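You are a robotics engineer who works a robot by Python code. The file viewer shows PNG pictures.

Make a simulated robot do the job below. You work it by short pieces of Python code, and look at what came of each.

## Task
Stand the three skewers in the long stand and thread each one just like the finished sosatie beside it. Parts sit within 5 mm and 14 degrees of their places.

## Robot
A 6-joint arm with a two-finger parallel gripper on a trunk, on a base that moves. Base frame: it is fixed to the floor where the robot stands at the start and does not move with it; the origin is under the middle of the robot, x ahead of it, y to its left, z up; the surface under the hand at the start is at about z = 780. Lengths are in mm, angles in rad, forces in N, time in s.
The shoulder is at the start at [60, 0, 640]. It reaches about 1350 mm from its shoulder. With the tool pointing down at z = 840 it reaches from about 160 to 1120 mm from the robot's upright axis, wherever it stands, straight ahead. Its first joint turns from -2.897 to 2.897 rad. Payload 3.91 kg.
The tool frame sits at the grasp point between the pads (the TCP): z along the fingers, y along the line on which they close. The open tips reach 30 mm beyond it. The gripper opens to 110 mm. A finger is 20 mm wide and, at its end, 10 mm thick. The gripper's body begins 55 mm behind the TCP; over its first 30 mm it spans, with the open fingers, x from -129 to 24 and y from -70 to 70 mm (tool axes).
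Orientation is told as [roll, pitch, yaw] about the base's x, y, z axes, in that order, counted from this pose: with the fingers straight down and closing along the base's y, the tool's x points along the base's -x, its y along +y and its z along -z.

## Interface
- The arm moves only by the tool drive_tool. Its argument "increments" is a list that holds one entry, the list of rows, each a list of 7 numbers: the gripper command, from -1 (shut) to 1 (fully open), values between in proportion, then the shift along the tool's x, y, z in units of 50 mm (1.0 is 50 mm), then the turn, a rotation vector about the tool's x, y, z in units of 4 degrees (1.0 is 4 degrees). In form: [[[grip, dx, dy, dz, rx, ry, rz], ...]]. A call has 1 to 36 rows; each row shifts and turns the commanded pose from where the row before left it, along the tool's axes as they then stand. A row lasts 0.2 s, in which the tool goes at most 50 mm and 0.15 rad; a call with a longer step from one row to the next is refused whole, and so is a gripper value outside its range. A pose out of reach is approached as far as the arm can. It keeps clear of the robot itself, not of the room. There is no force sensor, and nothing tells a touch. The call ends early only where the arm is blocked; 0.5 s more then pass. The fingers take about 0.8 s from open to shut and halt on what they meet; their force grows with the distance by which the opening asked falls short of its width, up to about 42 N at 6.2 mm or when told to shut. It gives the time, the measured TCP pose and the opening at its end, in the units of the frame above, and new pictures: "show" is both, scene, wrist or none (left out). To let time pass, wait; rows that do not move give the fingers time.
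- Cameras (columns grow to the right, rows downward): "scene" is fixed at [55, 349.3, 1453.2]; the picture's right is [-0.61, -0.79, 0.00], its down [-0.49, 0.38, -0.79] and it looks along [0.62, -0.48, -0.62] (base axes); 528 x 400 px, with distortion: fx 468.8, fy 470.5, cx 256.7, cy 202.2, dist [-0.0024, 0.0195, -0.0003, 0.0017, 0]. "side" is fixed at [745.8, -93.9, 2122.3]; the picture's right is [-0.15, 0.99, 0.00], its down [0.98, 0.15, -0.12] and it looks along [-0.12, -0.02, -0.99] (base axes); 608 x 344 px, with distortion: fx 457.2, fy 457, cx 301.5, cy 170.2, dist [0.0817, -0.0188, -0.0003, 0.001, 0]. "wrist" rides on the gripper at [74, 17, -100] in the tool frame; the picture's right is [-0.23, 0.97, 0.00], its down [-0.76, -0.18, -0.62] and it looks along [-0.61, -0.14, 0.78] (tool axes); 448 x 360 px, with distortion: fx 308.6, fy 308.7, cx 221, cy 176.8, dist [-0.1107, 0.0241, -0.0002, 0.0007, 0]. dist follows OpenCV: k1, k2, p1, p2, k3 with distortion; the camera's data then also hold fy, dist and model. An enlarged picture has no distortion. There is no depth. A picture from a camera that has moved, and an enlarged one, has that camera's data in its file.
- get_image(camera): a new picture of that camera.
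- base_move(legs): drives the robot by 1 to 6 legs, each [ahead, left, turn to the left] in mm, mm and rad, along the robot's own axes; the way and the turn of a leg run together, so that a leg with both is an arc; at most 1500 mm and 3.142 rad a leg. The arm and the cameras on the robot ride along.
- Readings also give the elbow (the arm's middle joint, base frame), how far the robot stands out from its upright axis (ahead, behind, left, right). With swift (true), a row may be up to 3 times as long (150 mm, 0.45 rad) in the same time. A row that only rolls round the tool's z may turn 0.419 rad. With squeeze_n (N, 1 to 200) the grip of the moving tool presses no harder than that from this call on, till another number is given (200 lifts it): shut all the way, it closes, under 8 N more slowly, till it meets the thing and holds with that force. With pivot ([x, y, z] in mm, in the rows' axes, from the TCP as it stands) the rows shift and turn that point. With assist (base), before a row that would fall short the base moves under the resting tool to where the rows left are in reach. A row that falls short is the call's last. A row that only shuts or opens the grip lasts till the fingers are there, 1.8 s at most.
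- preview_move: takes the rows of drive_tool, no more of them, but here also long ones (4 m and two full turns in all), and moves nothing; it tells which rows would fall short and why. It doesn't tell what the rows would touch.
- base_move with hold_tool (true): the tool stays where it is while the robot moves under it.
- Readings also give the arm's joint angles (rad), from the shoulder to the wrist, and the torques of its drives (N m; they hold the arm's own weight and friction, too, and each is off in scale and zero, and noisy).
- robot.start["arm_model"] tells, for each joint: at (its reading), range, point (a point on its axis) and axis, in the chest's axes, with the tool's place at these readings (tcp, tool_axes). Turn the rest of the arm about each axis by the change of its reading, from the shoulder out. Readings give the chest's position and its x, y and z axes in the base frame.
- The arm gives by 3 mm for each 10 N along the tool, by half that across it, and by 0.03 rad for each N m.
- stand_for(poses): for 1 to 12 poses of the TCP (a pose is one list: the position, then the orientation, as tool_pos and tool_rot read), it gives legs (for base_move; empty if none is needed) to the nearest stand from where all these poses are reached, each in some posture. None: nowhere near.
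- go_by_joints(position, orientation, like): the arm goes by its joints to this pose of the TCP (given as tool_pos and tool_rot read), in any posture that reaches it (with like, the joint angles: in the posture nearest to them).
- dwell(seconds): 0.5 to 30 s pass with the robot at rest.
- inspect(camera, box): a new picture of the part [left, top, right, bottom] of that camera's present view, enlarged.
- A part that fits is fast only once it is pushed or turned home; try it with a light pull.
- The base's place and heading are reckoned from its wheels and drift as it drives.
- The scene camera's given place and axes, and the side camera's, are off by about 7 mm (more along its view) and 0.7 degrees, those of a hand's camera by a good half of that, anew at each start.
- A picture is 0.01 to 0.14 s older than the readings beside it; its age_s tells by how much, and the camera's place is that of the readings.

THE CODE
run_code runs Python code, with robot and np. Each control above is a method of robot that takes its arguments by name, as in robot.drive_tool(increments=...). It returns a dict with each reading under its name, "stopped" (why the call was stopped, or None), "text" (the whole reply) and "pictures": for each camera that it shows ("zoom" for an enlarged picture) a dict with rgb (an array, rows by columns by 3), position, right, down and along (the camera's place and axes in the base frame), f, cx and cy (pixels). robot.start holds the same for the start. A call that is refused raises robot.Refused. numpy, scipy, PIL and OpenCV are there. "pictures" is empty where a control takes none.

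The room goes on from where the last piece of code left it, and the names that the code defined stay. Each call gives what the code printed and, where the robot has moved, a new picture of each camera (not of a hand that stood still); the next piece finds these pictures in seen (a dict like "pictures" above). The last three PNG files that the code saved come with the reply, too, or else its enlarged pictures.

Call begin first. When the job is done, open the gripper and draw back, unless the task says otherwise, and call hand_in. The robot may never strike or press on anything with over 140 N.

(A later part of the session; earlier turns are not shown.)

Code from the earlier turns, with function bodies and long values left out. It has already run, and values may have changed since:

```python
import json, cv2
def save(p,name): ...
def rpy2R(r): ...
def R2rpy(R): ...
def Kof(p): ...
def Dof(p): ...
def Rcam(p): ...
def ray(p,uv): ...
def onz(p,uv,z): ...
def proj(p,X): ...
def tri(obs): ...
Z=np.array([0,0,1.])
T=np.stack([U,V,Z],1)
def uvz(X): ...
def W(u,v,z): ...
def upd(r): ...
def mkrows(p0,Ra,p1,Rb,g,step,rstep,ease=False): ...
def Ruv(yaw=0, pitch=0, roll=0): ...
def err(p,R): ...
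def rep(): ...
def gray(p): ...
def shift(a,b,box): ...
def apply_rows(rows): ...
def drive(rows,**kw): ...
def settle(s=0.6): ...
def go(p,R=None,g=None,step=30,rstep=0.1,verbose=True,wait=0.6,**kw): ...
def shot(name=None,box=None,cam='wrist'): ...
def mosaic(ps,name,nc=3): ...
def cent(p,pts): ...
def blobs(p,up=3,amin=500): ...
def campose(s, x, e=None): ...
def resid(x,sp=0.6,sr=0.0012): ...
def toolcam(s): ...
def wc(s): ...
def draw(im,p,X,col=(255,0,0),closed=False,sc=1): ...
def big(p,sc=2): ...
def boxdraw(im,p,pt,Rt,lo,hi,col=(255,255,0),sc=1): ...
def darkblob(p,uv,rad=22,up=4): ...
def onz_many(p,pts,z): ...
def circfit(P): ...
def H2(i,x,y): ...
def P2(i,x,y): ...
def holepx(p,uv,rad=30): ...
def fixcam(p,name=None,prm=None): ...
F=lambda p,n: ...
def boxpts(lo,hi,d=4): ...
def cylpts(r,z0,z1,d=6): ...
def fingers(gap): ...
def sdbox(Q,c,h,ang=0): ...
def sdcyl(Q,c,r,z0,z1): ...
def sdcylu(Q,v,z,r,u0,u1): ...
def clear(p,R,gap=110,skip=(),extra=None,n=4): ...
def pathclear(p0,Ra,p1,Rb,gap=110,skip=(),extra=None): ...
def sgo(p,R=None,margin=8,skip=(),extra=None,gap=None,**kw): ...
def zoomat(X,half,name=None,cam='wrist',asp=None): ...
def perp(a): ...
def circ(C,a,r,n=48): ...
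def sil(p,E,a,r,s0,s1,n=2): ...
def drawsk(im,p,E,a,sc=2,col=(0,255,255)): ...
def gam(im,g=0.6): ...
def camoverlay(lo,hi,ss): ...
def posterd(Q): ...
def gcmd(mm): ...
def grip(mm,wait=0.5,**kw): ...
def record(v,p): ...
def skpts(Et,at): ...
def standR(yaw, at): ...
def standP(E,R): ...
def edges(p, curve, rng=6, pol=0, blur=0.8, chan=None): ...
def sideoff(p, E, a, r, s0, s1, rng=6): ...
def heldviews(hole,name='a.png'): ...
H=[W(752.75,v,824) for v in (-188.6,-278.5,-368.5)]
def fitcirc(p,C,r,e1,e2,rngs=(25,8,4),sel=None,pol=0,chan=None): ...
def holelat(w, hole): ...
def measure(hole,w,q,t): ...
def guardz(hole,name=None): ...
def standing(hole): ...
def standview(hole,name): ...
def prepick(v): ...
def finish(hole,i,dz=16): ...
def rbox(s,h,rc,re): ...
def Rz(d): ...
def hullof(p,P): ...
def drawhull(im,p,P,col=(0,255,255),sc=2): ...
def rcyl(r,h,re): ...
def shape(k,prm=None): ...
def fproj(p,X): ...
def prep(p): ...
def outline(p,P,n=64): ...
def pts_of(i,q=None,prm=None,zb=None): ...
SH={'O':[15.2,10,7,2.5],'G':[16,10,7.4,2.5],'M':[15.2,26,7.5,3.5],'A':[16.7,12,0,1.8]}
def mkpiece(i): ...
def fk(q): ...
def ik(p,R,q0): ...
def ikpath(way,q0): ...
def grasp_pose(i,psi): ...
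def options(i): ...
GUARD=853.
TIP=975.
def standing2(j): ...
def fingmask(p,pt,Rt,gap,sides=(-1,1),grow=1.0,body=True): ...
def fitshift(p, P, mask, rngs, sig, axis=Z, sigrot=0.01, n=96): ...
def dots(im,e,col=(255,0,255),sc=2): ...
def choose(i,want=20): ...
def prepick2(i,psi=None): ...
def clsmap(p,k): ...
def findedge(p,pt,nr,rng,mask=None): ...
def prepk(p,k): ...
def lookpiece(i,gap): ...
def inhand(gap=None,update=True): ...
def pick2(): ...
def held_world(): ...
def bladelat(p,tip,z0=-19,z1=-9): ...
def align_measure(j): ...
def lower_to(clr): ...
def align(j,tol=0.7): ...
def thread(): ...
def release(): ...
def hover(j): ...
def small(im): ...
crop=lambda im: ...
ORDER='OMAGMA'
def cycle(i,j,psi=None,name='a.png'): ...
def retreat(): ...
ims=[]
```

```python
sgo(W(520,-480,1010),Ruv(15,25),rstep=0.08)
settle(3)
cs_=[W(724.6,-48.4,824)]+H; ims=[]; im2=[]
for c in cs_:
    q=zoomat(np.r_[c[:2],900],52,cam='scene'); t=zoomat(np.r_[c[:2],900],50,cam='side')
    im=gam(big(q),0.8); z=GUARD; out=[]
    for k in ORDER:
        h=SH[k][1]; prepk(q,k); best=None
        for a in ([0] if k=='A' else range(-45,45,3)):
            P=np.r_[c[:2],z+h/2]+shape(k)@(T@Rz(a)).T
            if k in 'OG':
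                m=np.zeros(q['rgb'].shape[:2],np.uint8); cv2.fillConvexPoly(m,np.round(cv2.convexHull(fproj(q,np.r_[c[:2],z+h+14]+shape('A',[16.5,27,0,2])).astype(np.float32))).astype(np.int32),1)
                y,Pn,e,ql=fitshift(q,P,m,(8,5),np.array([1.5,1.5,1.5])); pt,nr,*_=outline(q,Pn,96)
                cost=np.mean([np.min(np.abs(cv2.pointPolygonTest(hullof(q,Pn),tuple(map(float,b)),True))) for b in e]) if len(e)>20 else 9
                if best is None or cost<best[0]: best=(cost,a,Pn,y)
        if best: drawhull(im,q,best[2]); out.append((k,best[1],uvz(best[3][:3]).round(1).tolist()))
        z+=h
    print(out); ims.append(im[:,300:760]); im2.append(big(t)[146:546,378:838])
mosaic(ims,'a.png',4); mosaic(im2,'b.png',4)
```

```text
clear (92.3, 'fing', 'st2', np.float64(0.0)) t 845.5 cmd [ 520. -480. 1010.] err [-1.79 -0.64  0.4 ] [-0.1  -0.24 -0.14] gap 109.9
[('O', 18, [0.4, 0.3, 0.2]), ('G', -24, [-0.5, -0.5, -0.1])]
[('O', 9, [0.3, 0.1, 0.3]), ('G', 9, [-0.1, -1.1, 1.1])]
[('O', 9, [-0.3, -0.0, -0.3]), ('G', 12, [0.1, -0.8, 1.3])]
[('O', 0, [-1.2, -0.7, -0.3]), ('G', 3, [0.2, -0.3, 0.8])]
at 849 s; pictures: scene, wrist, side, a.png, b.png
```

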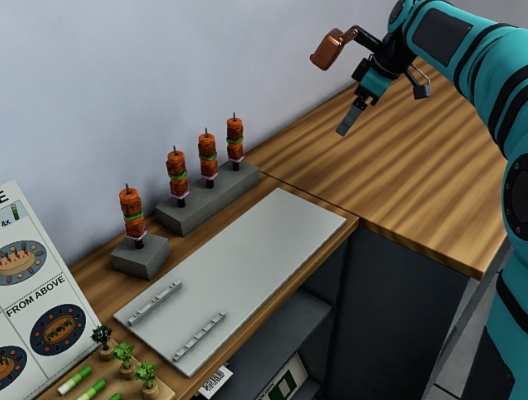

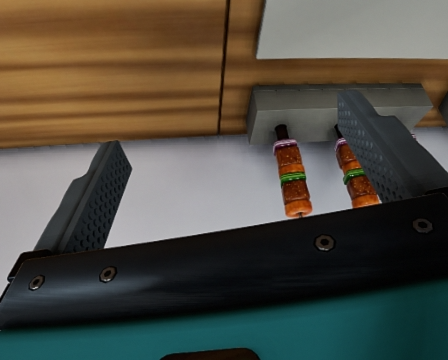

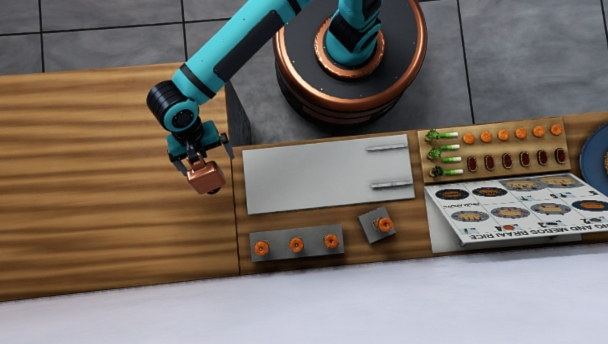

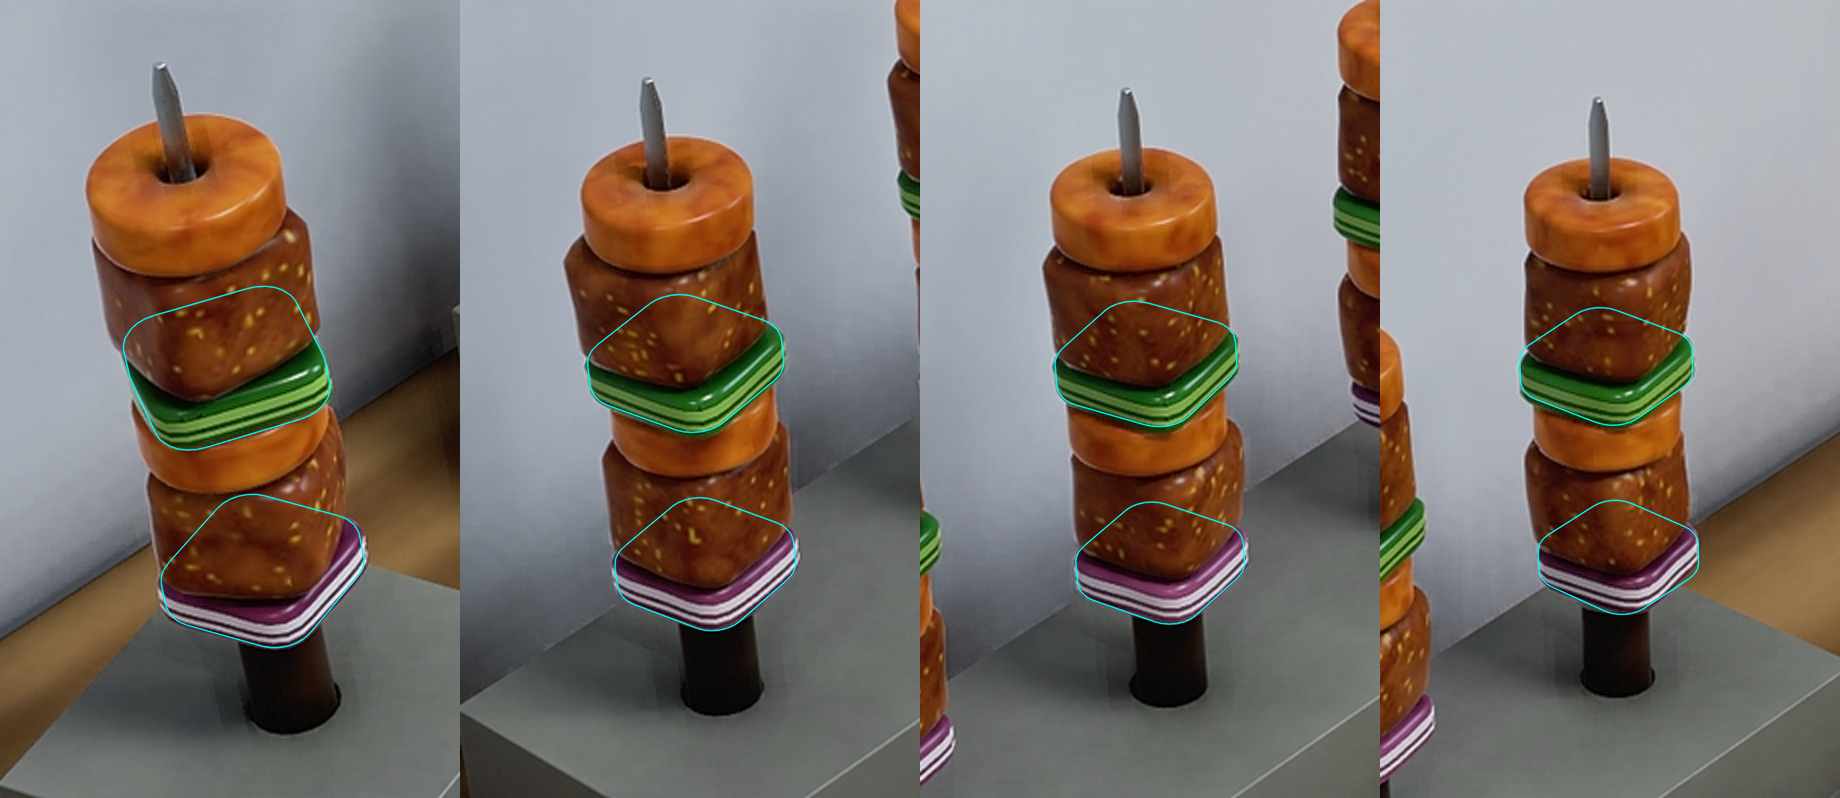

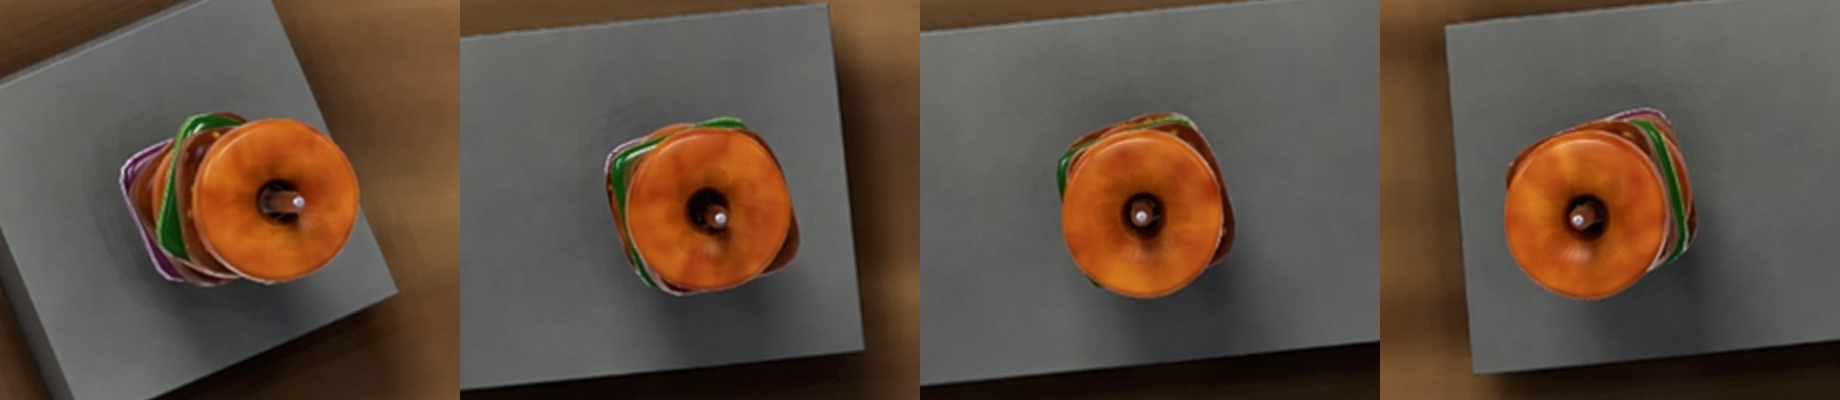

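Request:
hand_in()

```text
Handed in.
```

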